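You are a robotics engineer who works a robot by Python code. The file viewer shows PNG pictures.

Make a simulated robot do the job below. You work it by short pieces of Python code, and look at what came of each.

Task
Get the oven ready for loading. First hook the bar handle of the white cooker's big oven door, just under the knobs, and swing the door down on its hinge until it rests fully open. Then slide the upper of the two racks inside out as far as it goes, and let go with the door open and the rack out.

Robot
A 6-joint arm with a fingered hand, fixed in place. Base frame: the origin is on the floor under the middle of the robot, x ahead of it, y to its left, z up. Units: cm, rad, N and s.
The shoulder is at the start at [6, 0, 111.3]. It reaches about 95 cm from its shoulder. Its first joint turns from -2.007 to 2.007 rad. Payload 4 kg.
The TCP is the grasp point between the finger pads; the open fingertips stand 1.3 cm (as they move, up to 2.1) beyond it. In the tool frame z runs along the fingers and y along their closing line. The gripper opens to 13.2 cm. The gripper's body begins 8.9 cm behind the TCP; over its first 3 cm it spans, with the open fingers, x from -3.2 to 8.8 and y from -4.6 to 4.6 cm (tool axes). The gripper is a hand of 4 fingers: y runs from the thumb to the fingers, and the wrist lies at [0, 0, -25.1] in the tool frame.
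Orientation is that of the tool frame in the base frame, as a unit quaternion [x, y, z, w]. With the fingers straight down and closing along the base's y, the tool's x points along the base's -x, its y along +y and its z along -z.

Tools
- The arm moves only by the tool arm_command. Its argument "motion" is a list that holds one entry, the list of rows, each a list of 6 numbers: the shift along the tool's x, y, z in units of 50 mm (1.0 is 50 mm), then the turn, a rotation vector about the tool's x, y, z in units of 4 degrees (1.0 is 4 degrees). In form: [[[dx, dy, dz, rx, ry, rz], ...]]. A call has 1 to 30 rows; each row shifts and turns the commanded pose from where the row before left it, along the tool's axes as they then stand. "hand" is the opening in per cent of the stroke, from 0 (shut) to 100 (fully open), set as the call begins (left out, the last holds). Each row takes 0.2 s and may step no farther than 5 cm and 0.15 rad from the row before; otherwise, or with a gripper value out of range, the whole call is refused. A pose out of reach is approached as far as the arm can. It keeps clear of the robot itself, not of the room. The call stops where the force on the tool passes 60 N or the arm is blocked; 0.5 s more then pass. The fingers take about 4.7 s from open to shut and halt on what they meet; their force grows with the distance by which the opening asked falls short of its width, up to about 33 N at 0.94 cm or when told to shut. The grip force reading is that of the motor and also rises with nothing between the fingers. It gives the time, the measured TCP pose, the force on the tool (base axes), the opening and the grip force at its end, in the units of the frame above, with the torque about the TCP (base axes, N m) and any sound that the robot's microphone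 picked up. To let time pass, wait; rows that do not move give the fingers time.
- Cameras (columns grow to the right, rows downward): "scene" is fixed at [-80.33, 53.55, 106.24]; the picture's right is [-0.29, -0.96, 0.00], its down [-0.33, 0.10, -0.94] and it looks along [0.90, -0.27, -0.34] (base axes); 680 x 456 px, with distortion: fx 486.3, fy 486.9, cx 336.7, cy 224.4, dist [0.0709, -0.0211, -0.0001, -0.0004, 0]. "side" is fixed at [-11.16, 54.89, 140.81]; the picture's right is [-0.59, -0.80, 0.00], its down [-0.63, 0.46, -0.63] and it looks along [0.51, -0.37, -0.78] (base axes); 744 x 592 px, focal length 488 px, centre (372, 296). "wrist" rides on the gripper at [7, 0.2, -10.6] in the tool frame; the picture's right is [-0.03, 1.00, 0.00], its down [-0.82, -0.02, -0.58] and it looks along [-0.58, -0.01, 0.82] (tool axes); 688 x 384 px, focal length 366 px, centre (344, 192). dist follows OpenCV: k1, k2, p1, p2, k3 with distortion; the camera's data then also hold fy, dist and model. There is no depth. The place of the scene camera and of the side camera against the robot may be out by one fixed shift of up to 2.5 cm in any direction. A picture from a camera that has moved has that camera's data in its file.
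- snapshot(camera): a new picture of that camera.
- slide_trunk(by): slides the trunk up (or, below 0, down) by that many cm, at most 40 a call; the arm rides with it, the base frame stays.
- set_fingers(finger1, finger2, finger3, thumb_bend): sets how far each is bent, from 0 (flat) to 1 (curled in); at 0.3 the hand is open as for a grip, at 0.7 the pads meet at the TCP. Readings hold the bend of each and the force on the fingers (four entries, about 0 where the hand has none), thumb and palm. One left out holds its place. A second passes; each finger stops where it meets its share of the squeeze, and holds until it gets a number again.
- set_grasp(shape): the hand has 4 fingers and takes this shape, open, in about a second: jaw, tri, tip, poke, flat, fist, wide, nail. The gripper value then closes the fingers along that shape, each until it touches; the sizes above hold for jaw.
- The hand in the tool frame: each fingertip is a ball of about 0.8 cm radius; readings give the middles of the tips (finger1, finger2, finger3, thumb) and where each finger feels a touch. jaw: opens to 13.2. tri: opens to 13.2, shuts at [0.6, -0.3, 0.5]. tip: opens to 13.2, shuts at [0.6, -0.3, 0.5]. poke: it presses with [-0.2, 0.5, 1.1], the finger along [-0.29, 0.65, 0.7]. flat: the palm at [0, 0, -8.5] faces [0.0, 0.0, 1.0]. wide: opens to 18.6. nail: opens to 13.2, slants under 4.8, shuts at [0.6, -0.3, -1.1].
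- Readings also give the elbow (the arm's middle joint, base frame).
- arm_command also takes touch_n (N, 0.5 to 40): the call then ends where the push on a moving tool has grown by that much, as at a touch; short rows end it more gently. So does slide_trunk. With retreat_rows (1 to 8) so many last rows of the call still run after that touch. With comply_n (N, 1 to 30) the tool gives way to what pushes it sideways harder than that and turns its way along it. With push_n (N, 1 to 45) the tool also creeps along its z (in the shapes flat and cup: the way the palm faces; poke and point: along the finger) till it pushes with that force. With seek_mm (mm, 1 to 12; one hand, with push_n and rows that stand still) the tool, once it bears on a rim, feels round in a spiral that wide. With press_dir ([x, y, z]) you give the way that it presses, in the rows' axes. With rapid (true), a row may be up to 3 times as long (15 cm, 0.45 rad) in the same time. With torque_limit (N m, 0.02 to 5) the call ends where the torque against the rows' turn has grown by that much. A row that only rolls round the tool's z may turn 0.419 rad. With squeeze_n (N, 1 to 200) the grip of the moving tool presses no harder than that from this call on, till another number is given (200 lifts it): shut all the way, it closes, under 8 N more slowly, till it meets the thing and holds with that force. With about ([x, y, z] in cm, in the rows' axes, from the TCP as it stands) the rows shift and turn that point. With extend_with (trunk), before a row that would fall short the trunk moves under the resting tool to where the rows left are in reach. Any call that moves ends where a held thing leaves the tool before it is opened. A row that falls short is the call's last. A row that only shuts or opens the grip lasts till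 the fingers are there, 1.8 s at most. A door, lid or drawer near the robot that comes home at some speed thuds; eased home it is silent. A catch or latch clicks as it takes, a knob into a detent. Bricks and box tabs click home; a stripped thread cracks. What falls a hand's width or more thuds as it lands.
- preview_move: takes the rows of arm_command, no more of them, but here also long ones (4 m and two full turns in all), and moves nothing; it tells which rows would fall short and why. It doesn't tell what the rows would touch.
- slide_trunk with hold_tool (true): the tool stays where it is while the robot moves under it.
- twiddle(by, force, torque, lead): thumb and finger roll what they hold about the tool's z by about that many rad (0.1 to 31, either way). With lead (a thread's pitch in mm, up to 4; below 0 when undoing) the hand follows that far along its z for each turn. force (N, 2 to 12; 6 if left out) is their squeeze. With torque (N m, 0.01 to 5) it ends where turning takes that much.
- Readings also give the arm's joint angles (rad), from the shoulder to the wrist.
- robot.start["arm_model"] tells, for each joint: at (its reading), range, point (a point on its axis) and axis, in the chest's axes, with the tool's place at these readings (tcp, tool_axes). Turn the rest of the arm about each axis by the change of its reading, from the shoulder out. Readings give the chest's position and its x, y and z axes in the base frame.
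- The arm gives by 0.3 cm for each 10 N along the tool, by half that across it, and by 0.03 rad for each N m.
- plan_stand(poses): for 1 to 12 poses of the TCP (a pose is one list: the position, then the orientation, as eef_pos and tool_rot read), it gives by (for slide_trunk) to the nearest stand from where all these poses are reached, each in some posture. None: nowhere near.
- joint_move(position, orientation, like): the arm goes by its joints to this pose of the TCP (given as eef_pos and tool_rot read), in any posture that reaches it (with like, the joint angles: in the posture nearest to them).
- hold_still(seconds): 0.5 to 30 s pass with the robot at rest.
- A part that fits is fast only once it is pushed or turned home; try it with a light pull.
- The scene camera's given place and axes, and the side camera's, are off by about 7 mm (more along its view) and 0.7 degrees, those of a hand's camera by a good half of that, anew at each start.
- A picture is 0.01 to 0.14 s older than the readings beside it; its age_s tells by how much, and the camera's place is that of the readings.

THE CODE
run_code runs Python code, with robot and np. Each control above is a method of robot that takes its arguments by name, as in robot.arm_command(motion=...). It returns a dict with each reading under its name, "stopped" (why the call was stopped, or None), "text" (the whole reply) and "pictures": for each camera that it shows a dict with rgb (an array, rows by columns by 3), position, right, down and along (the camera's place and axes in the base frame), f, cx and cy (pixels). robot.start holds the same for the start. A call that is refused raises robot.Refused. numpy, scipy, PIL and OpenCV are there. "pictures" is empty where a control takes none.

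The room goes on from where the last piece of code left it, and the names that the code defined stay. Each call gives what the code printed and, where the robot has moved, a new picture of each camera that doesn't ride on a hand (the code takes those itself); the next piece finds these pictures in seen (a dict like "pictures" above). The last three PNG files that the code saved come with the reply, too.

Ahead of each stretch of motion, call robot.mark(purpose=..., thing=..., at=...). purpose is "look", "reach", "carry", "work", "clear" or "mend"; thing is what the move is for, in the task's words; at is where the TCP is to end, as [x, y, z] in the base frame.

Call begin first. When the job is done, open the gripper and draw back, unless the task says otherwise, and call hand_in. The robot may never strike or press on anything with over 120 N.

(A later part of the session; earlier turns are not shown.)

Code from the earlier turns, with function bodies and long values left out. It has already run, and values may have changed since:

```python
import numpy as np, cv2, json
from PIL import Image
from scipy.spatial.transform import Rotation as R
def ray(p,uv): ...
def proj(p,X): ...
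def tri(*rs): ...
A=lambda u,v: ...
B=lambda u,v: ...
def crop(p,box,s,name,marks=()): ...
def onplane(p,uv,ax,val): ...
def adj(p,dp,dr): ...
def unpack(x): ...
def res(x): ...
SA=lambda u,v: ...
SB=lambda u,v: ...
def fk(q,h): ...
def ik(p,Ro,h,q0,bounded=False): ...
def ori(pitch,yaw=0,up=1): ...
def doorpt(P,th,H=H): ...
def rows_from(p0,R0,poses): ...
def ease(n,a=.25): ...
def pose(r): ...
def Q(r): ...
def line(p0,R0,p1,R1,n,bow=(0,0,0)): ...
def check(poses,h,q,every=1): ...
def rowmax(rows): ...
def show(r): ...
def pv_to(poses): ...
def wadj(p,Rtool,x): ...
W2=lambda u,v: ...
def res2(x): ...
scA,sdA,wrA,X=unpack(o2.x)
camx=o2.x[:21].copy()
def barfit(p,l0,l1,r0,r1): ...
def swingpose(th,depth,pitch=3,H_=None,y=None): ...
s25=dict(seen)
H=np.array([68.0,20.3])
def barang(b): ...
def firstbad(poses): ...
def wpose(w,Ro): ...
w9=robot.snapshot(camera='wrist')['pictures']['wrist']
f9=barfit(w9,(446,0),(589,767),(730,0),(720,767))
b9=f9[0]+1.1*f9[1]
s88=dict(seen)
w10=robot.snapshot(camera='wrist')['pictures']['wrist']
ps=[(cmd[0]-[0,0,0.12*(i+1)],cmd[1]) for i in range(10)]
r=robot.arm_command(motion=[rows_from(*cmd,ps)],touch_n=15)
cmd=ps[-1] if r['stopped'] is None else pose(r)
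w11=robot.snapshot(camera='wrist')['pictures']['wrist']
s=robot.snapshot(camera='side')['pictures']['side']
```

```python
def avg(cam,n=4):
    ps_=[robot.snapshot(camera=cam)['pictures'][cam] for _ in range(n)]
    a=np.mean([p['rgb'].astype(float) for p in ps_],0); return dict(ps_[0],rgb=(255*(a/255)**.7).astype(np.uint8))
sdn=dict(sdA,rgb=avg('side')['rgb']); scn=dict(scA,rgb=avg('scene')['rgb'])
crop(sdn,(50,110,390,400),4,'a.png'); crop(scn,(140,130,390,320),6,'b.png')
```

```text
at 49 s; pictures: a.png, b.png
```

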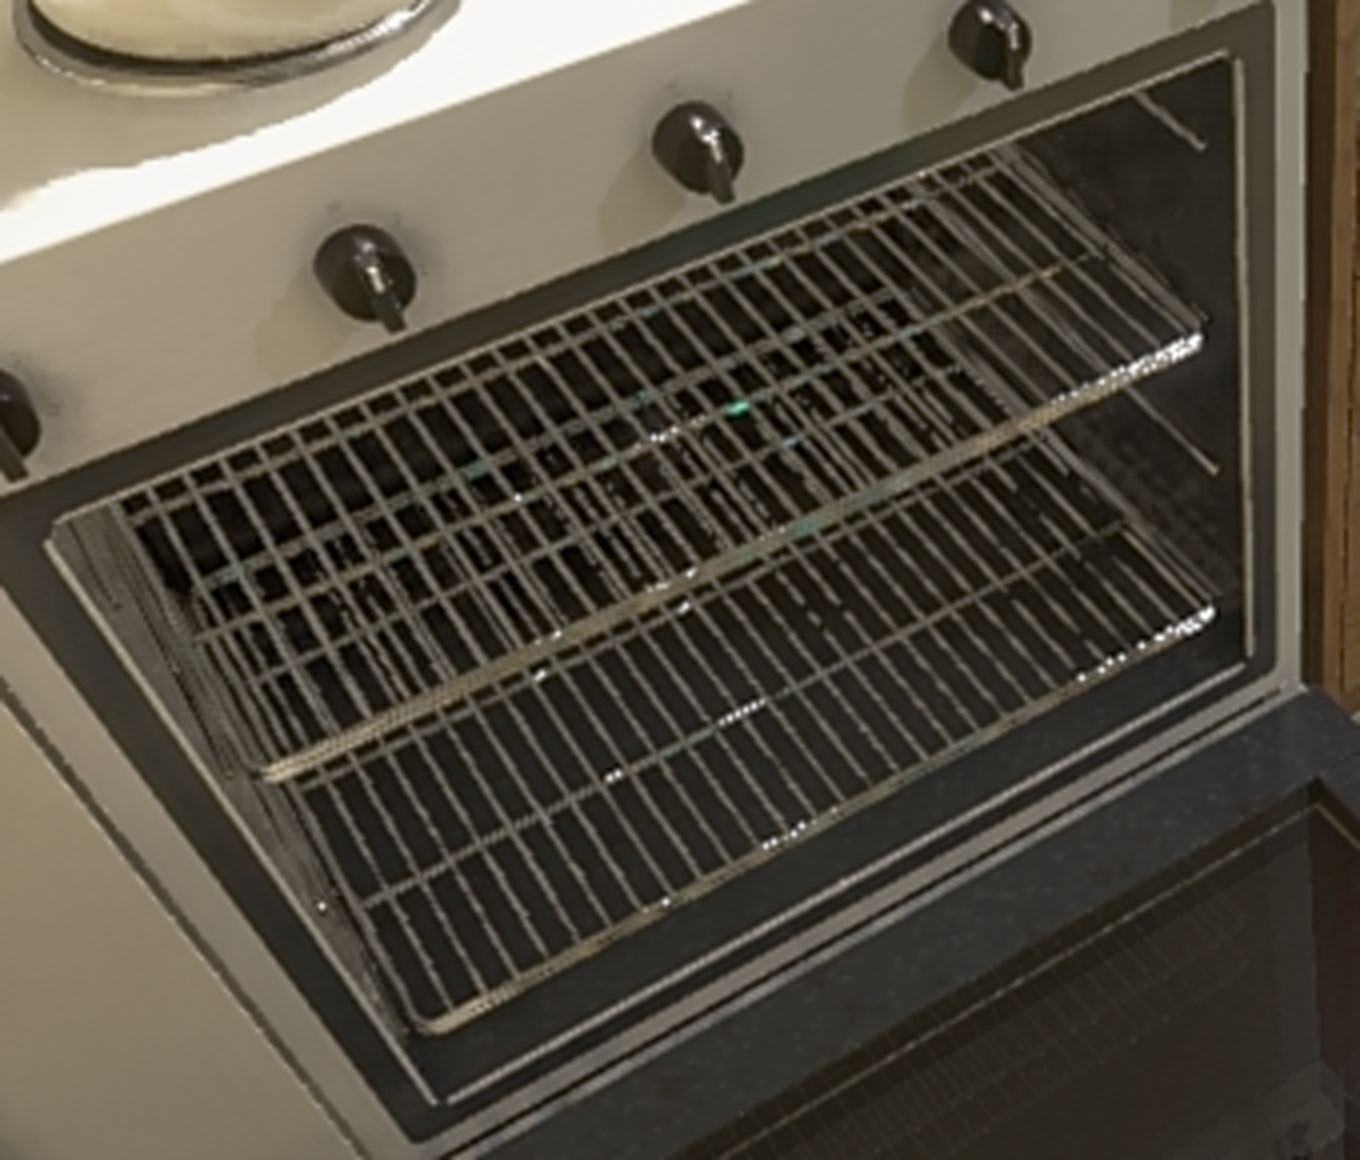

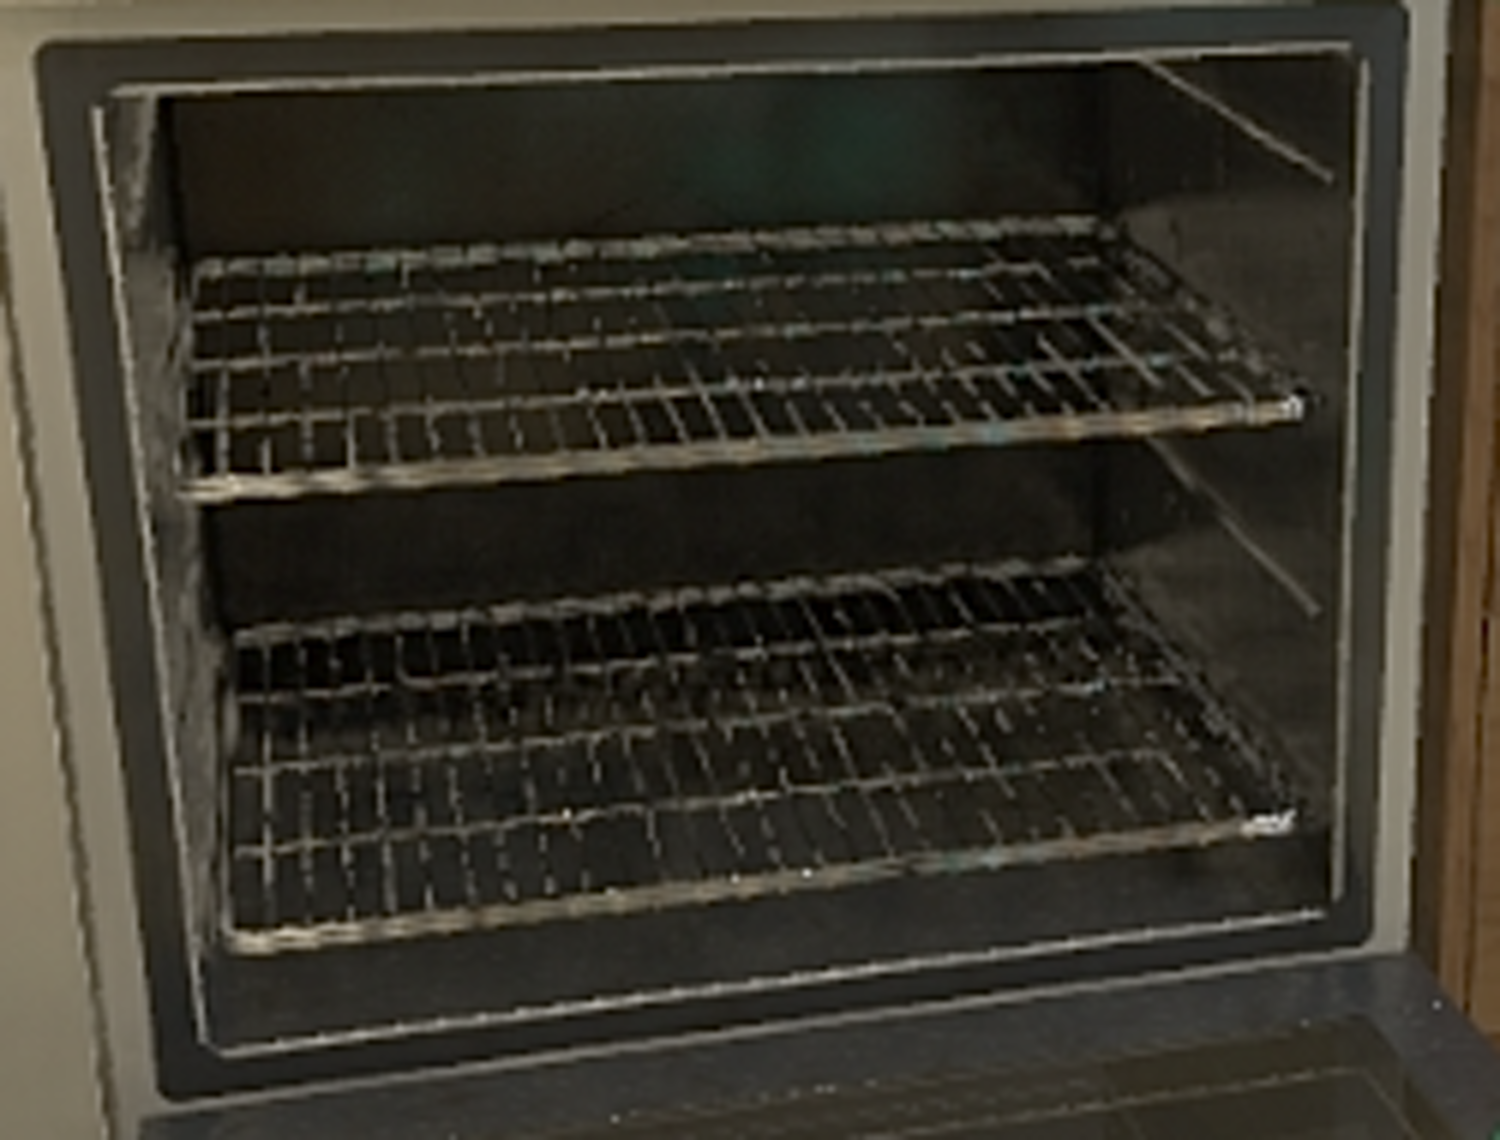

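```python
CA=lambda u,v:(50+u/4-.5,110+v/4-.5); CB=lambda u,v:(140+u/6-.5,130+v/6-.5)
for n,a,b in[('upL',(265,777),(193,492)),('upR',(1200,343),(1300,407)),('loL',(428,1028),(235,943)),('loR',(1213,613),(1293,820)),('cross1L',(195,641),(190,427)),('cross1R',(1112,250),(1232,356)),('openTL',(50,530),(100,97)),('openTR',(1236,55),(1362,48)),('openBL',(440,1105),(210,1055))]:
    print(n,*tri(ray(sdA,CA(*a)),ray(scA,CB(*b))))
print('back',onplane(scA,CB(198,268),2,58.5))
# hand model: spheres (x,y,z,r) by opening
def handpts(wd):
    f=lambda a,b,c:np.interp(wd,[0,5.47,13.2],[a,b,c])
    ch=[(3.3,-9,1.1),(f(3.8,5.6,6.5),f(-3.8,-4.3,-4.8),1.05),(f(2.5,5.2,7.5),f(-.6,-.9,-1.4),.85),(f(.8,3.5,7.4),.5,.8)]
    out=[]
    for sx in(-1.8,1.8):
        for sy in(-1,1):
            for a,b in zip(ch[:-1],ch[1:]):
                for s in np.linspace(0,1,6):
                    v=np.array(a)*(1-s)+np.array(b)*s; out.append([sx,sy*v[0],v[1],v[2]])
    for x in(-3.5,0,3.5):
        for y in(-4.6,0,4.6):
            for z in(-8.9,-13.8): out.append([x,y,z,0])
    out+=[[7.5,0,-11.5,2.4],[-6,1,-13,2.8],[0,0,-25.1,6.5],[0,0,-19,4.5]]
    return np.array(out)
def clear(p,Ro,wd):
    hp=handpts(wd); X=p+Ro.apply(hp[:,:3]); rr=hp[:,3]
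    bar=(np.hypot(X[:,0]-9.5,X[:,2]-17.25)-1.1-rr).min()
    d=np.maximum(np.array([5.3,-7,22.15])-X,X-np.array([70,69.5,27.3])); door=(np.where((d<0).all(1),d.max(1),np.linalg.norm(np.maximum(d,0),axis=1))-rr).min()
    return np.array([bar,door,(X[:,2]-rr).min()])
print(clear(*pose(r),0))
def ori2(pitch,yaw): return R.from_euler('z',yaw,degrees=True)*ori(pitch,0,-1)
cmd=pose(r); h=r['chest position'][2]; print(cmd[0]-cmd[1].apply([0,0,25.13]))
q=Q(r); keys=[]
for w,p_,y_,wd in[([-11.8,54.2,16.8],6,0,5.5),([-11.9,54.5,15.6],6,-5,13.2),([-12.6,56.5,15.6],6,-25,13.2),([-13.2,58,15.6],6,-40,13.2),([-13.3,58.5,18],11,-48,13.2),([-13.6,59,24],24,-53,13.2),([-13.6,59,32],35,-54,13.2),([-13.6,59,42],35,-52,13.2),([-13.6,59,52],30,-45,13.2)]:
    ps_=wpose(w,ori2(p_,y_)); keys.append(ps_); q,e,m=ik(*ps_,h,q); print(ps_[0],q,round(e,2),round(m,2),clear(*ps_,wd))
print(firstbad(keys))
```

```text
upL [74.23 62.43 56.81] [0.15, 0.15]
upR [74.04  0.65 57.03] [0.07, 0.07]
loL [74.4  62.66 30.34] [0.05, 0.05]
loR [74.66  0.22 30.1 ] [0.04, 0.04]
cross1L [86.96 62.64 56.63] [0.01, 0.01]
cross1R [85.54  0.68 57.25] [0.63, 0.63]
openTL [72.42 64.33 78.05] [0.07, 0.07]
openTR [72.28 -1.75 78.19] [0.02, 0.02]
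openBL [72.78 64.5  24.47] [0.07, 0.07]
back [117.27  62.45  58.5 ]
[ 0.04  1.39 10.87]
[-11.71  54.02  17.94]
[13.19 54.2  14.17] [-1.89  1.7   0.89 -1.25  1.64 -0.52] 0.0 0.07 [0.61 0.9  8.  ]
[13.   52.32 12.97] [-1.89  1.75  0.81 -1.17  1.7  -0.54] 0.0 0.07 [0.36 0.72 4.76]
[10.05 45.94 12.97] [-1.89  1.83  0.58 -0.9   1.96 -0.55] 0.0 0.05 [1.08 0.72 4.76]
[ 5.95 41.94 12.97] [-1.89  1.98  0.22 -0.73  2.24 -0.58] 0.23 -0.23 [1.45 0.72 4.76]
[ 3.21 40.17 13.2 ] [-1.89  1.86  0.42 -0.5   2.16 -0.38] 0.0 -0.16 [2.93 0.64 5.05]
[ 0.22 40.67 13.78] [-1.89  1.63  0.74 -0.31  1.88 -0.23] 0.0 0.06 [4.63 1.59 6.02]
[-1.5  42.35 17.59] [-1.89  1.42  0.98 -0.25  1.68 -0.21] 0.0 0.06 [ 7.25  1.81 10.44]
[-0.93 42.78 27.59] [-1.89  1.2   1.12 -0.28  1.74 -0.25] 0.0 0.06 [10.15  5.56 20.44]
[ 1.79 43.61 39.44] [-1.89  1.03  1.14 -0.43  1.93 -0.4 ] 0.0 0.06 [15.92  6.32 31.98]
(2, "would fall short: row 3, 4, 5, 6, 7, 8, 9 (row 3: the arm would meet the robot's body; short by 3.2 cm and 0.175 rad; no clear posture reaches the last pose from here; it does with the tool turned by [0.07, 0.192, -0.157] rad about the base axes; with extend_with the robot looks for a place from which the rows are in reach)")
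at 49 s; pictures: scene, side
```

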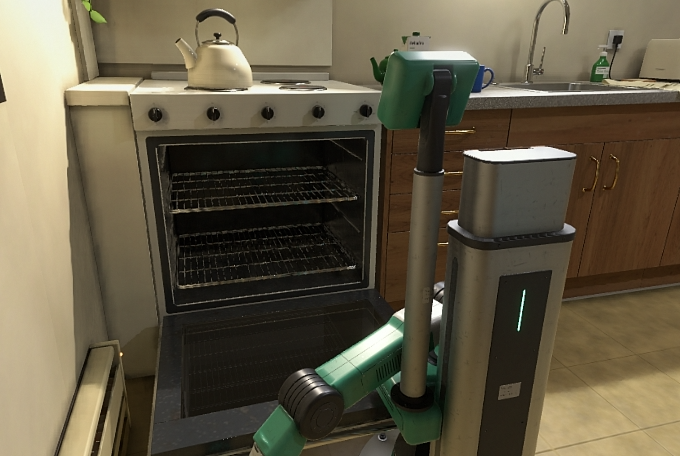

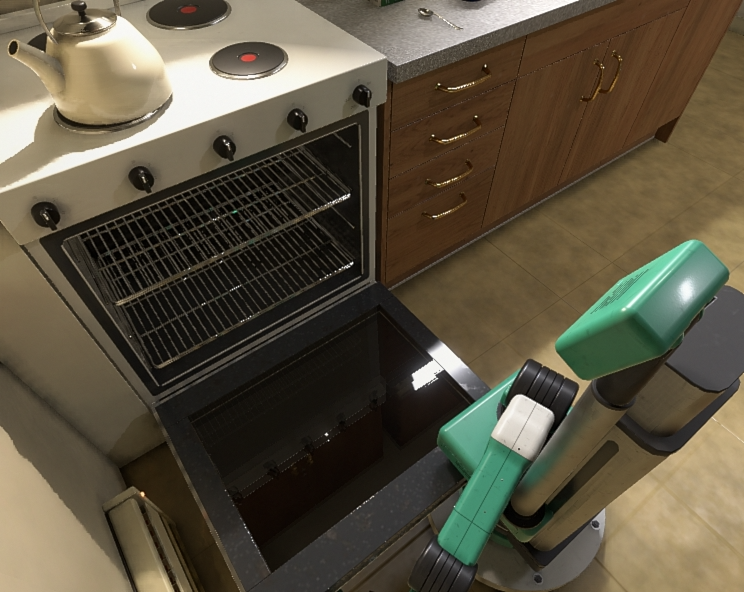

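```python
for j6 in(-1.0,-.7,-.5,-.3,-.1,.2):
    j5s=np.r_[1.6,np.arange(1.66,2.02,.02)]
    poses=[fk(np.array([-1.88,1.6,1.0,-.8,j5,j6]),h)[:2] for j5 in j5s]
    i,t=firstbad(poses); print(j6,None if i is None else round(j5s[i],2),t[t.find('('):][:90])
j1s=np.arange(-1.885,-1.92,-.003)
for j2 in(1.2,1.5,1.75):
    i,t=firstbad([fk(np.array([j1,j2,.8,-.8,1.6,-.5]),h)[:2] for j1 in j1s]); print(j2,round(j1s[i],3),t[t.find('('):][:90])
```

```text
-1.0 2.02 (row 20: joint 5 at its end (1 is at the shoulder); short by 0.5 cm and 0.017 rad; no clea
-0.7 2.02 (row 20: joint 5 at its end (1 is at the shoulder); short by 0.5 cm and 0.035 rad; no clea
-0.5 2.02 (row 20: joint 5 at its end (1 is at the shoulder); short by 0.4 cm and 0.017 rad; no clea
-0.3 2.02 (row 20: joint 5 at its end (1 is at the shoulder); short by 0.4 cm and 0.017 rad; no clea
-0.1 2.02 (row 20: joint 5 at its end (1 is at the shoulder); short by 0.4 cm and 0.017 rad; no clea
0.2 2.02 (row 20: joint 5 at its end (1 is at the shoulder); short by 0.4 cm and 0.017 rad; no clea
1.2 -1.885 (row 1: the arm would meet the robot's body; short by 16.5 cm and 0.576 rad; no clear post
1.5 -1.885 (row 1: the arm would meet the robot's body; short by 4.0 cm and 0.332 rad; no clear postu
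1.75 -1.906 (row 8: the arm would meet the robot's body; short by 0.4 cm and 0.0 rad; no clear posture
at 49 s; pictures: scene, side
```

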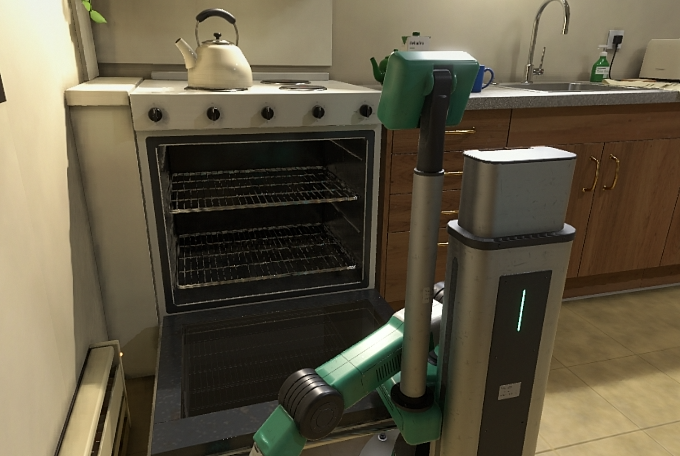

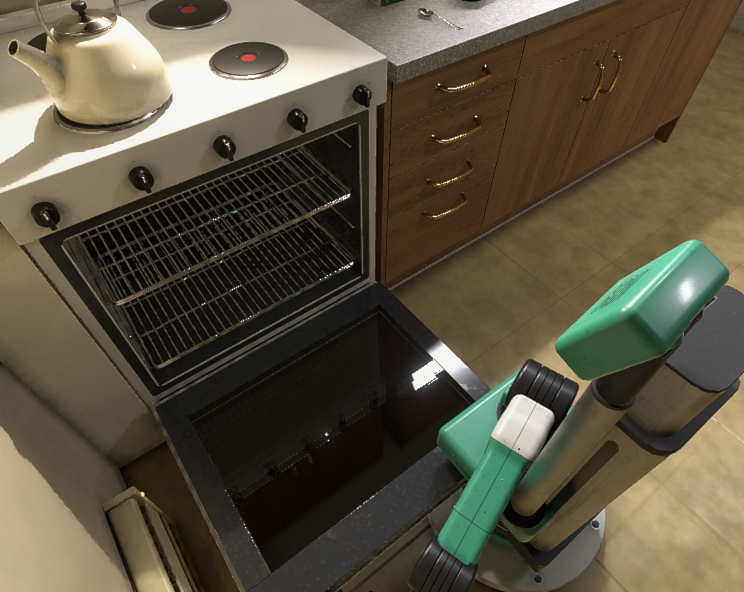

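```python
from scipy.interpolate import PchipInterpolator
az=1.892
def par(v): # rho,z,pitch,yaw
    return wpose([6+v[0]*np.cos(az),v[0]*np.sin(az),v[1]],ori2(v[2],v[3]))
q=Q(r)
for yaw,pitch in[(0,6),(-15,8),(-25,11),(-32,14),(-38,17),(-44,21),(-50,26),(-56,32),(-60,38)]:
    best=None
    for rho in(55,57,58,59,60):
        zs=np.arange(14,36,.1); c=[min(clear(*par([rho,z,pitch,yaw]),13.2)-[0,0,3.3]) for z in zs]; z=zs[np.argmax(c)]
        qq,e,m=ik(*par([rho,z,pitch,yaw]),h,q)
        if qq[1]<1.79 and qq[4]<1.96 and e<.01: best=(rho,round(z,1),qq,clear(*par([rho,z,pitch,yaw]),13.2),par([rho,z,pitch,yaw])[0])
    print(yaw,pitch,best)
```

```text
0 6 (58, np.float64(15.6), array([-1.89,  1.77,  0.75, -1.25,  1.67, -0.59]), array([0.65, 0.72, 4.76]), array([12.68, 55.03, 12.97]))
-15 8 (59, np.float64(16.4), array([-1.89,  1.78,  0.69, -1.02,  1.8 , -0.56]), array([0.83, 0.78, 4.71]), array([11.41, 49.54, 12.9 ]))
-25 11 (60, np.float64(17.6), array([-1.89,  1.77,  0.65, -0.84,  1.88, -0.52]), array([0.96, 0.87, 4.65]), array([ 9.41, 46.51, 12.8 ]))
-32 14 (60, np.float64(28.6), array([-1.89,  1.44,  1.06, -0.69,  1.82, -0.4 ]), array([ 0.89,  0.98, 14.42]), array([ 7.74, 44.01, 22.52]))
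-38 17 (60, np.float64(33.2), array([-1.89,  1.33,  1.15, -0.58,  1.83, -0.36]), array([ 2.07,  2.05, 17.83]), array([ 5.99, 42.14, 25.85]))
-44 21 (60, np.float64(34.2), array([-1.89,  1.31,  1.17, -0.46,  1.8 , -0.3 ]), array([ 4.05,  3.57, 17.31]), array([ 3.93, 40.63, 25.19]))
-50 26 (60, np.float64(35.9), array([-1.89,  1.27,  1.19, -0.34,  1.75, -0.24]), array([ 6.48,  3.22, 17.21]), array([ 1.58, 39.63, 24.88]))
-56 32 (60, np.float64(26.7), array([-1.89,  1.49,  1.01, -0.23,  1.63, -0.16]), array([5.04, 2.77, 6.04]), array([-1.03, 39.26, 13.38]))
-60 38 (60, np.float64(29.8), array([-1.89,  1.41,  1.09, -0.16,  1.54, -0.12]), array([7.  , 4.08, 7.39]), array([-3.04, 39.78, 14.33]))
at 49 s; pictures: none, as the robot has not moved
```

```python
cmd=pose(r); w0=cmd[0]-cmd[1].apply([0,0,25.13]); rho0=np.hypot(w0[0]-6,w0[1])
K=PchipInterpolator([0,10,16,21,24,26],[[rho0,w0[2],6.1,.3],[rho0,16.75,6,0],[57.2,16.2,6,-2],[57.8,16.15,7,-9],[58.2,16.35,7.85,-14],[58.3,16.4,8,-15]])
ps=[par(K(i)) for i in range(1,27)]
for i,p_ in enumerate(ps):
    if i%3==0: print(i,p_[0],clear(*p_,min(13.2,13.2*(i+1)*.2/4.7)))
fb=firstbad(ps); print(fb); check(ps,h,Q(r),9)
if fb[0] is None:
    robot.mark(purpose='clear',thing='bar handle of the oven door',at=par([60,50,33,-50])[0].tolist())
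    r=robot.arm_command(motion=[rows_from(*cmd,ps)],hand=100); cmd=ps[-1] if r['stopped'] is None else pose(r); print(cmd[0]); print(r['text'])
w12=robot.snapshot(camera='wrist')['pictures']['wrist']; crop(w12,(0,0,688,384),2,'w.png')
```

```text
0 [13.04 54.07 15.14] [-0.02  1.59 10.53]
3 [13.04 54.05 14.78] [0.2  1.39 9.63]
6 [13.05 54.   14.44] [0.45 1.16 8.76]
9 [13.05 53.94 14.12] [0.63 0.94 7.94]
12 [13.01 53.77 13.78] [0.51 1.07 7.33]
15 [12.92 53.4  13.57] [0.52 1.08 6.63]
18 [12.68 52.12 13.32] [0.55 1.09 5.91]
21 [12.19 50.3  13.  ] [0.62 0.94 5.13]
24 [11.68 48.98 12.9 ] [0.78 0.77 4.71]
(None, '')
0 [13.04 54.07 15.14] [-1.89  1.67  0.95 -1.24  1.64 -0.5 ] err 0.0 marg 0.06 elb [-6. 36. 42.] wr [-12.  54.  18.]
9 [13.05 53.94 14.12] [-1.89  1.7   0.9  -1.24  1.64 -0.51] err 0.0 marg 0.06 elb [-6. 36. 41.] wr [-12.  54.  17.]
18 [12.68 52.12 13.32] [-1.89  1.74  0.82 -1.15  1.7  -0.53] err 0.0 marg 0.06 elb [-6. 36. 39.] wr [-12.  55.  16.]
25 [11.63 48.88 12.9 ] [-1.89  1.75  0.76 -1.01  1.78 -0.52] err 0.0 marg 0.06 elb [-6. 36. 39.] wr [-12.  55.  16.]
[11.63 48.88 12.9 ]
t: 54.9
eef_pos: [11.71, 48.91, 12.81]
tool_rot: [-0.454, 0.597, -0.524, 0.404]
ft_force: [-0.3, 0.5, -0.1]
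wrist_torque: [0.01, 0.0, -0.03]
gripper_width: 13.09
grasp_force: 0.2
shape: jaw
bend: [0.3, 0.3, 0.3, 0.31]
finger forces: [0.0, 0.0, 0.0, 0.0, 0.1, 0.0]
fingertips: [[1.79, 7.45, 0.48], [-1.77, 7.4, 0.42], [-1.83, -7.43, 0.46], [1.95, -7.36, 0.46]]
joint angles: [-1.894, 1.773, 0.0, 0.73, -1.014, 1.801, -0.529]
elbow: [-5.91, 35.74, 37.57]
joints allow a turn about the tool's z of: [3.491, -2.443]
trunk travel left (down, up): [-19.9, 79.1]
chest position: [-0.03, 0.03, 49.22]
chest axes: [[1.0, 0.0, 0.0], [0.0, 1.0, 0.0001], [0.0, -0.0001, 1.0]]
stops so far: 2
at 55 s; pictures: scene, side, w.png
```

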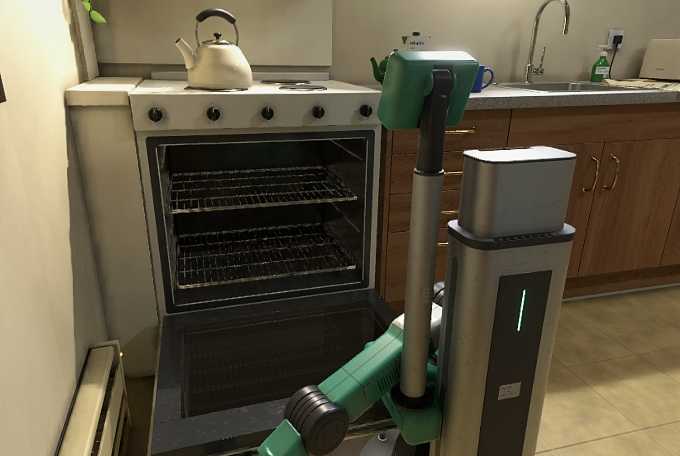

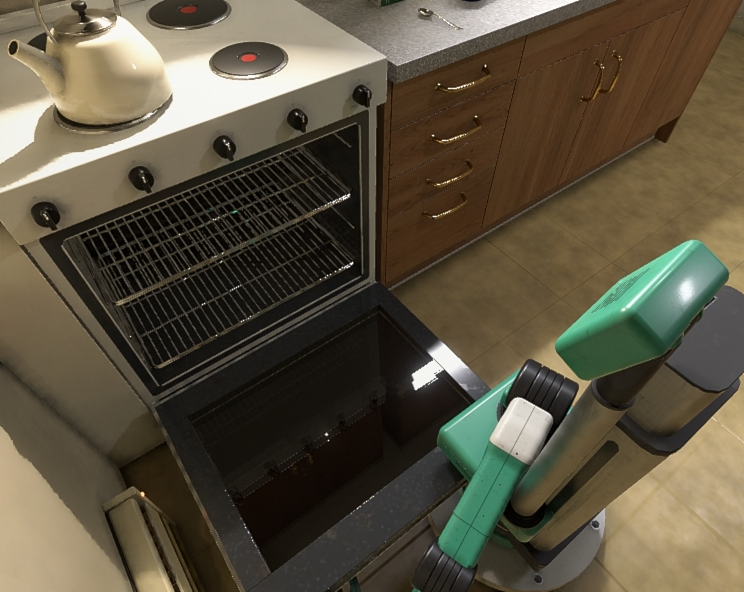

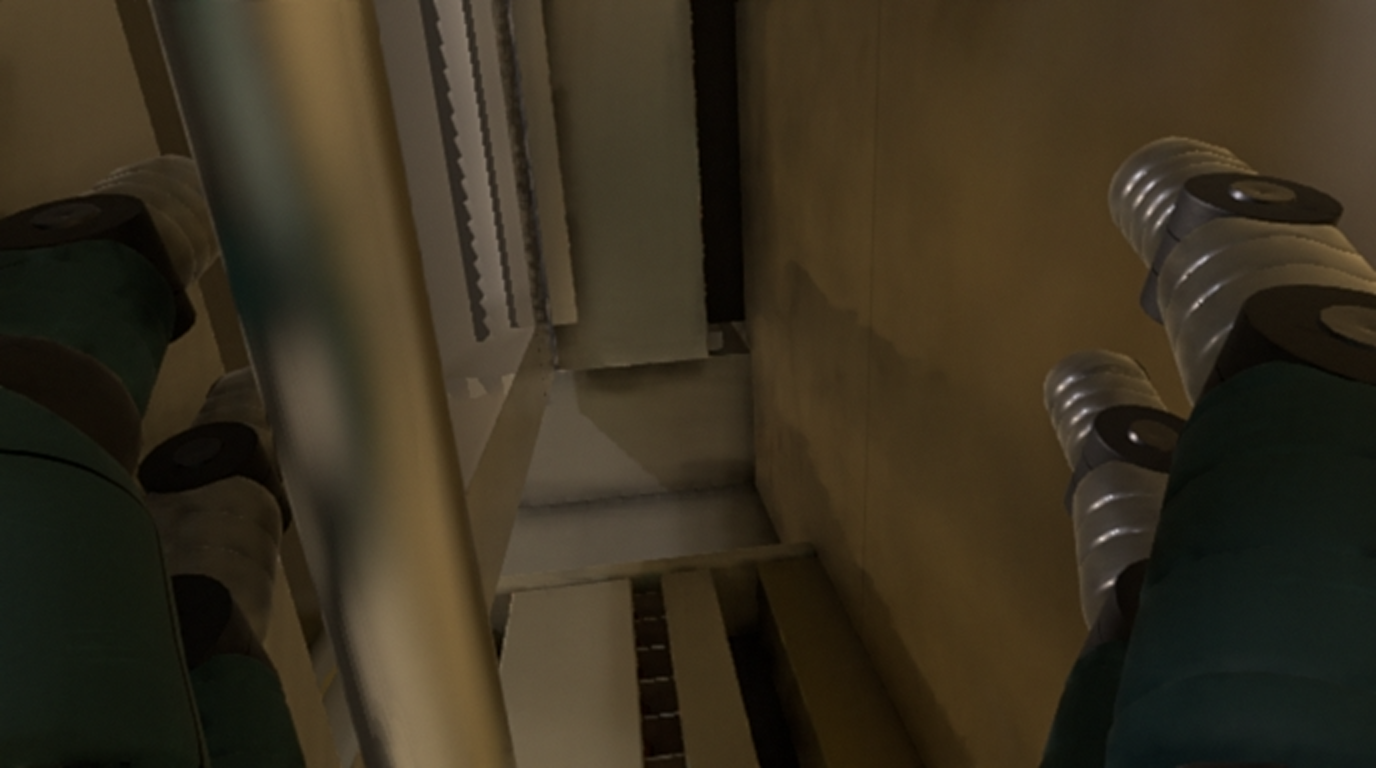

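```python
K=PchipInterpolator([0,1,4,6,8,10,12,14,17,20,23,25,26],[[58.3,16.4,8,-15],[58.4,16.6,8.5,-16.6],[59,17.65,11,-25],[59.3,18.9,14,-32],[59.6,20.2,17,-38],[60,21.9,21,-44],[60.5,24.2,26,-50],[60.8,28,31,-55],[61,36,34,-58],[61,44,34,-57],[60,50.5,32,-50],[59,53,29.5,-44],[58.8,53.3,29,-43]])
ps=[par(K(i)) for i in range(1,27)]
for i,p_ in enumerate(ps): print(i,p_[0],clear(*p_,13.2))
fb=firstbad(ps); print(fb,rowmax(rows_from(*cmd,ps))); check(ps,h,Q(r),3)
cl=np.array([clear(*p_,13.2) for p_ in ps])
if fb[0] is None and cl.min()>.55:
    robot.mark(purpose='clear',thing='bar handle of the oven door',at=ps[-1][0].tolist())
    r=robot.arm_command(motion=[rows_from(*cmd,ps)]); cmd=ps[-1] if r['stopped'] is None else pose(r); print(cmd[0]); print(r['text'])
```

```text
0 [11.38 48.31 12.89] [0.82 0.79 4.69]
1 [10.97 47.52 12.87] [0.89 0.8  4.69]
2 [10.41 46.57 12.86] [0.97 0.81 4.69]
3 [ 9.73 45.56 12.85] [1.08 0.82 4.7 ]
4 [ 8.9  44.43 12.83] [0.83 0.84 4.7 ]
5 [ 7.96 43.35 12.82] [0.79 0.81 4.72]
6 [ 7.06 42.49 12.83] [0.75 0.72 4.77]
7 [ 6.12 41.76 12.85] [0.64 0.64 4.83]
8 [ 5.07 41.13 12.86] [0.78 0.65 4.9 ]
9 [ 3.93 40.63 12.89] [1.25 0.71 5.01]
10 [ 2.68 40.29 12.94] [2.02 0.9  5.15]
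11 [ 1.42 40.1  13.18] [3.03 1.16 5.51]
12 [ 0.16 40.02 13.82] [4.27 1.56 6.29]
13 [-0.84 40.05 15.06] [5.62 1.65 7.66]
14 [-1.5  40.11 16.98] [7.19 2.07 9.67]
15 [-2.01 40.18 19.34] [ 9.1   2.57 12.1 ]
16 [-2.22 40.21 21.95] [10.39  2.81 14.73]
17 [-2.18 40.24 24.68] [10.28  3.99 17.46]
18 [-2.07 40.31 27.4 ] [10.72  6.06 20.19]
19 [-1.91 40.41 29.95] [11.58  6.93 22.73]
20 [-1.36 40.48 32.47] [12.54  6.47 25.23]
21 [-0.34 40.53 35.  ] [13.56  5.7  27.72]
22 [ 0.76 40.61 37.18] [14.59  5.56 29.84]
23 [ 2.05 40.7  39.2 ] [15.6   5.97 31.78]
24 [ 3.11 40.79 40.63] [16.38  6.59 33.14]
25 [ 3.51 40.8  41.12] [16.65  6.86 33.6 ]
(18, "would fall short: row 19, 20, 21, 22, 24, 25, 26 (row 19: the arm would meet the robot's body; short by 0.8 cm and 0.0 rad; no clear posture reaches the last pose from here; it does with the tool turned by [-0.087, 0.087, -0.227] rad about the base axes; with extend_with the robot looks for a place from which the rows are in reach)") (np.float64(2.7309893223756987), np.float64(0.06876027063194409))
0 [11.38 48.31 12.89] [-1.89  1.75  0.76 -0.98  1.79 -0.52] err 0.0 marg 0.06 elb [-6. 36. 39.] wr [-12.  55.  17.]
3 [ 9.73 45.56 12.85] [-1.89  1.73  0.76 -0.83  1.83 -0.47] err 0.0 marg 0.06 elb [-6. 36. 39.] wr [-13.  56.  18.]
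6 [ 7.06 42.49 12.83] [-1.89  1.68  0.81 -0.64  1.83 -0.38] err 0.0 marg 0.06 elb [-6. 36. 41.] wr [-13.  56.  20.]
9 [ 3.93 40.63 12.89] [-1.89  1.62  0.86 -0.46  1.79 -0.29] err 0.0 marg 0.06 elb [-6. 37. 43.] wr [-13.  57.  22.]
12 [ 0.16 40.02 13.82] [-1.89  1.53  0.94 -0.29  1.71 -0.2 ] err 0.0 marg 0.06 elb [-6. 37. 47.] wr [-13.  58.  26.]
15 [-2.01 40.18 19.34] [-1.89  1.36  1.09 -0.2   1.66 -0.16] err 0.0 marg 0.06 elb [-6. 37. 54.] wr [-13.  58.  33.]
18 [-2.07 40.31 27.4 ] [-1.89  1.18  1.19 -0.21  1.73 -0.17] err 0.0 marg 0.06 elb [-6. 36. 61.] wr [-13.  58.  41.]
21 [-0.34 40.53 35.  ] [-1.89  1.04  1.26 -0.28  1.81 -0.25] err 0.0 marg 0.06 elb [-5. 34. 66.] wr [-13.  57.  49.]
24 [ 3.11 40.79 40.63] [-1.89  0.93  1.33 -0.43  1.85 -0.38] err 0.0 marg 0.06 elb [-5. 32. 69.] wr [-13.  56.  53.]
25 [ 3.51 40.8  41.12] [-1.89  0.93  1.34 -0.45  1.85 -0.39] err 0.0 marg 0.06 elb [-5. 32. 70.] wr [-13.  56.  53.]
at 55 s; pictures: scene, side
```

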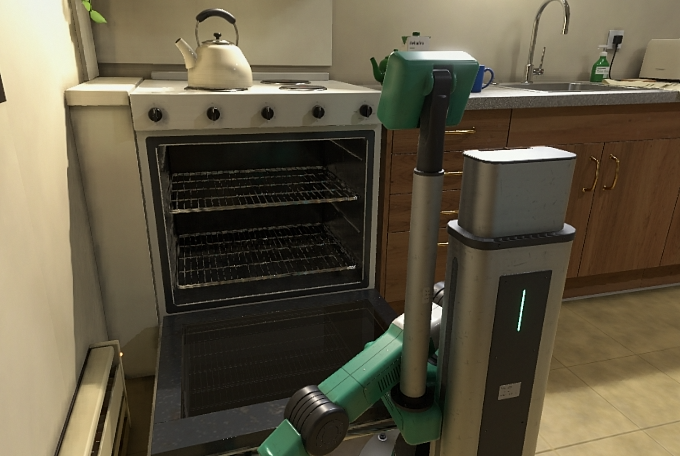

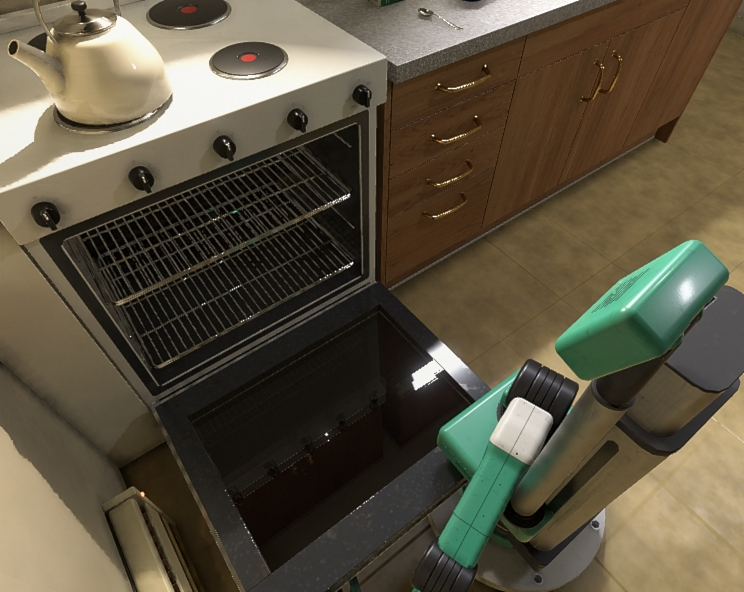

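```python
AZ=PchipInterpolator([0,14,17,20,23,26],[1.892,1.89,1.88,1.865,1.835,1.815])
ps=[]
for i in range(1,27):
    az=float(AZ(i)); ps.append(par(K(i)))
cl=np.array([clear(*p_,13.2) for p_ in ps]); print(cl[12:].T)
fb=firstbad(ps); print(fb)
if fb[0] is None and cl.min()>.55:
    robot.mark(purpose='clear',thing='bar handle of the oven door',at=ps[-1][0].tolist())
    r=robot.arm_command(motion=[rows_from(*cmd,ps)]); cmd=ps[-1] if r['stopped'] is None else pose(r); print(cmd[0]); print(r['text'])
RK=np.array([74.1,31.5,56.9]); Rr=ori(0,0,-1)
ps=line(*cmd,RK-[8,0,0],Rr,22,(0,0,4)); q=check(ps,h,Q(r),3); print(rowmax(rows_from(*cmd,ps)))
pull=[(RK+[1-d,0,0],Rr) for d in range(0,56,8)]; check(pull,h,q); print(firstbad(ps+pull))
```

```text
[[ 4.18  5.52  7.01  8.8   9.7   9.34  9.56 10.22 10.95 11.84 12.92 14.15 15.13 15.47]
 [ 1.49  1.55  1.85  2.13  2.13  3.34  5.55  5.36  4.38  3.06  3.17  4.51  5.84  6.3 ]
 [ 6.29  7.66  9.67 12.1  14.73 17.46 20.19 22.73 25.23 27.72 29.84 31.78 33.14 33.6 ]]
(None, '')
[ 7.86 42.07 41.12]
t: 60.5
eef_pos: [7.48, 42.04, 40.83]
tool_rot: [-0.337, 0.791, -0.467, 0.205]
ft_force: [0.0, -0.1, 0.0]
wrist_torque: [0.02, 0.01, -0.01]
gripper_width: 13.09
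grasp_force: 0.0
shape: jaw
bend: [0.3, 0.3, 0.3, 0.31]
finger forces: [0.1, 0.0, 0.0, 0.0, 0.0, 0.0]
fingertips: [[1.79, 7.45, 0.48], [-1.77, 7.4, 0.42], [-1.83, -7.43, 0.46], [1.95, -7.36, 0.46]]
joint angles: [-1.822, 0.934, 0.0, 1.335, -0.51, 1.834, -0.428]
elbow: [-2.32, 32.55, 69.67]
joints allow a turn about the tool's z of: [3.316, -2.443]
trunk travel left (down, up): [-19.9, 79.1]
chest position: [-0.03, 0.03, 49.22]
chest axes: [[1.0, 0.0, 0.0], [0.0, 1.0, 0.0], [0.0, 0.0, 1.0]]
stops so far: 2
0 [ 8.32 41.98 41.37] [-1.81  0.92  1.35 -0.53  1.82 -0.45] err 0.0 marg 0.14 elb [-2. 32. 70.] wr [-8. 57. 53.]
3 [14.49 40.86 44.53] [-1.74  0.82  1.5  -0.67  1.76 -0.51] err 0.0 marg 0.21 elb [ 1. 31. 73.] wr [-3. 55. 55.]
6 [24.06 39.13 48.72] [-1.61  0.69  1.69 -0.91  1.66 -0.58] err 0.0 marg 0.34 elb [ 5. 28. 77.] wr [ 4. 51. 58.]
9 [33.75 37.37 52.08] [-1.45  0.59  1.84 -1.17  1.54 -0.62] err 0.0 marg 0.47 elb [ 9. 25. 79.] wr [12. 47. 59.]
12 [43.44 35.61 54.56] [-1.26  0.54  1.94 -1.47  1.4  -0.63] err 0.0 marg 0.61 elb [13. 22. 81.] wr [20. 42. 59.]
15 [53.13 33.85 56.16] [-1.04  0.54  1.97 -1.81  1.26 -0.59] err 0.0 marg 0.6 elb [18. 20. 81.] wr [28. 38. 59.]
18 [62.18 32.21 56.84] [-0.82  0.59  1.91 -2.15  1.15 -0.51] err 0.0 marg 0.65 elb [23. 18. 80.] wr [37. 33. 58.]
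21 [66.1 31.5 56.9] [-0.73  0.63  1.86 -2.29  1.11 -0.47] err 0.0 marg 0.57 elb [25. 17. 79.] wr [41. 32. 57.]
(np.float64(3.5763870259741424), np.float64(0.049840633203277036))
0 [75.1 31.5 56.9] [-0.62  0.76  1.56 -2.33  0.94 -0.55] err 0.0 marg 0.53 elb [30. 17. 75.] wr [50. 32. 57.]
1 [67.1 31.5 56.9] [-0.72  0.64  1.83 -2.3   1.09 -0.48] err 0.0 marg 0.56 elb [26. 17. 78.] wr [42. 32. 57.]
2 [59.1 31.5 56.9] [-0.84  0.54  2.05 -2.22  1.22 -0.43] err 0.0 marg 0.51 elb [22. 17. 81.] wr [34. 32. 57.]
3 [51.1 31.5 56.9] [-1.01  0.47  2.23 -2.09  1.34 -0.39] err 0.0 marg 0.34 elb [17. 18. 82.] wr [26. 32. 57.]
4 [43.1 31.5 56.9] [-1.21  0.41  2.35 -1.91  1.44 -0.36] err 0.0 marg 0.22 elb [13. 18. 83.] wr [18. 32. 57.]
5 [35.1 31.5 56.9] [-1.45  0.39  2.41 -1.69  1.53 -0.34] err 0.0 marg 0.15 elb [ 8. 18. 84.] wr [10. 32. 57.]
6 [27.1 31.5 56.9] [-1.7   0.39  2.41 -1.45  1.61 -0.34] err 0.0 marg 0.15 elb [ 4. 18. 84.] wr [ 2. 32. 57.]
(None, '')
at 61 s; pictures: scene, side
```

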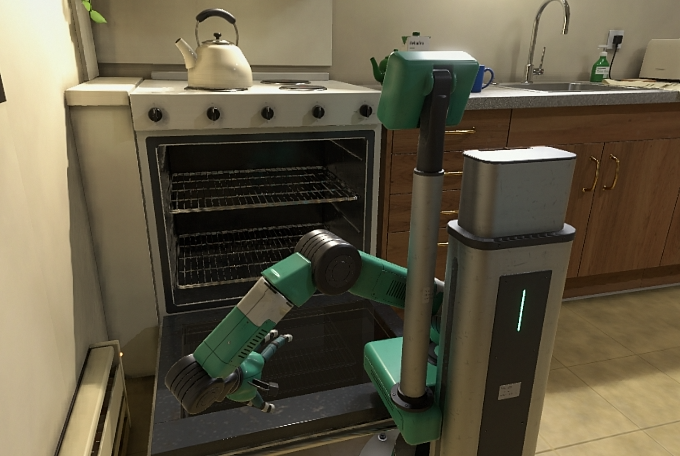

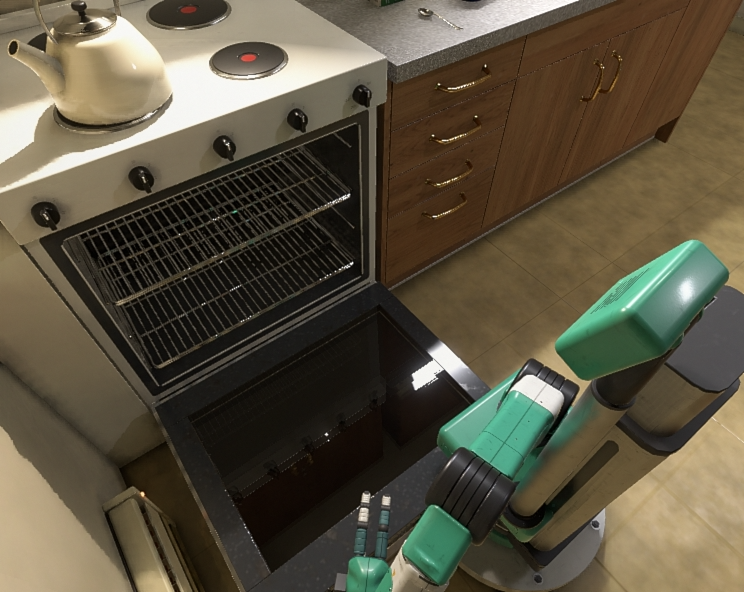

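```python
robot.mark(purpose='reach',thing='upper rack',at=(RK+[1,0,0]).tolist())
r=robot.arm_command(motion=[rows_from(*cmd,ps)],hand=30); cmd=ps[-1] if r['stopped'] is None else pose(r); show(r)
w13=robot.snapshot(camera='wrist')['pictures']['wrist']; p1,R1=pose(r)
crop(dict(wadj(w13,R1,camx),rgb=w13['rgb']),(0,0,688,384),2,'w.png',[[74.15,y,56.9] for y in(29.7,31.5,33.3,40,50,62.4)])
sdn2=dict(sdA,rgb=avg('side')['rgb']); crop(sdn2,(190,200,330,330),9,'a.png',[p1+R1.apply(t) for t in r['fingertips']]+[[75.6,31.5+d,56.9] for d in(-1.8,1.8)])
```

```text
stopped None
  t 65.3
  eef_pos [65.3, 31.26, 57.43]
  tool_rot [0.493, -0.498, 0.506, -0.503]
  ft_force [-0.1, -1.4, 0.2]
  wrist_torque [0.0, 0.02, 0.0]
  gripper_width 4.0
  grasp_force 0.0
  bend [0.58, 0.58, 0.58, 0.58]
  finger forces [0.0, 0.0, 0.0, 0.1, 0.1, 0.0]
  fingertips [[1.77, 2.74, 0.47], [-1.81, 2.69, 0.6], [-1.87, -2.7, 0.45], [1.85, -2.81, 0.47]]
  joint angles [-0.742, 0.613, 0.0, 1.89, -2.29, 1.133, -0.463]
  chest position [-0.03, 0.03, 49.22]
at 65 s; pictures: scene, side, w.png, a.png
```

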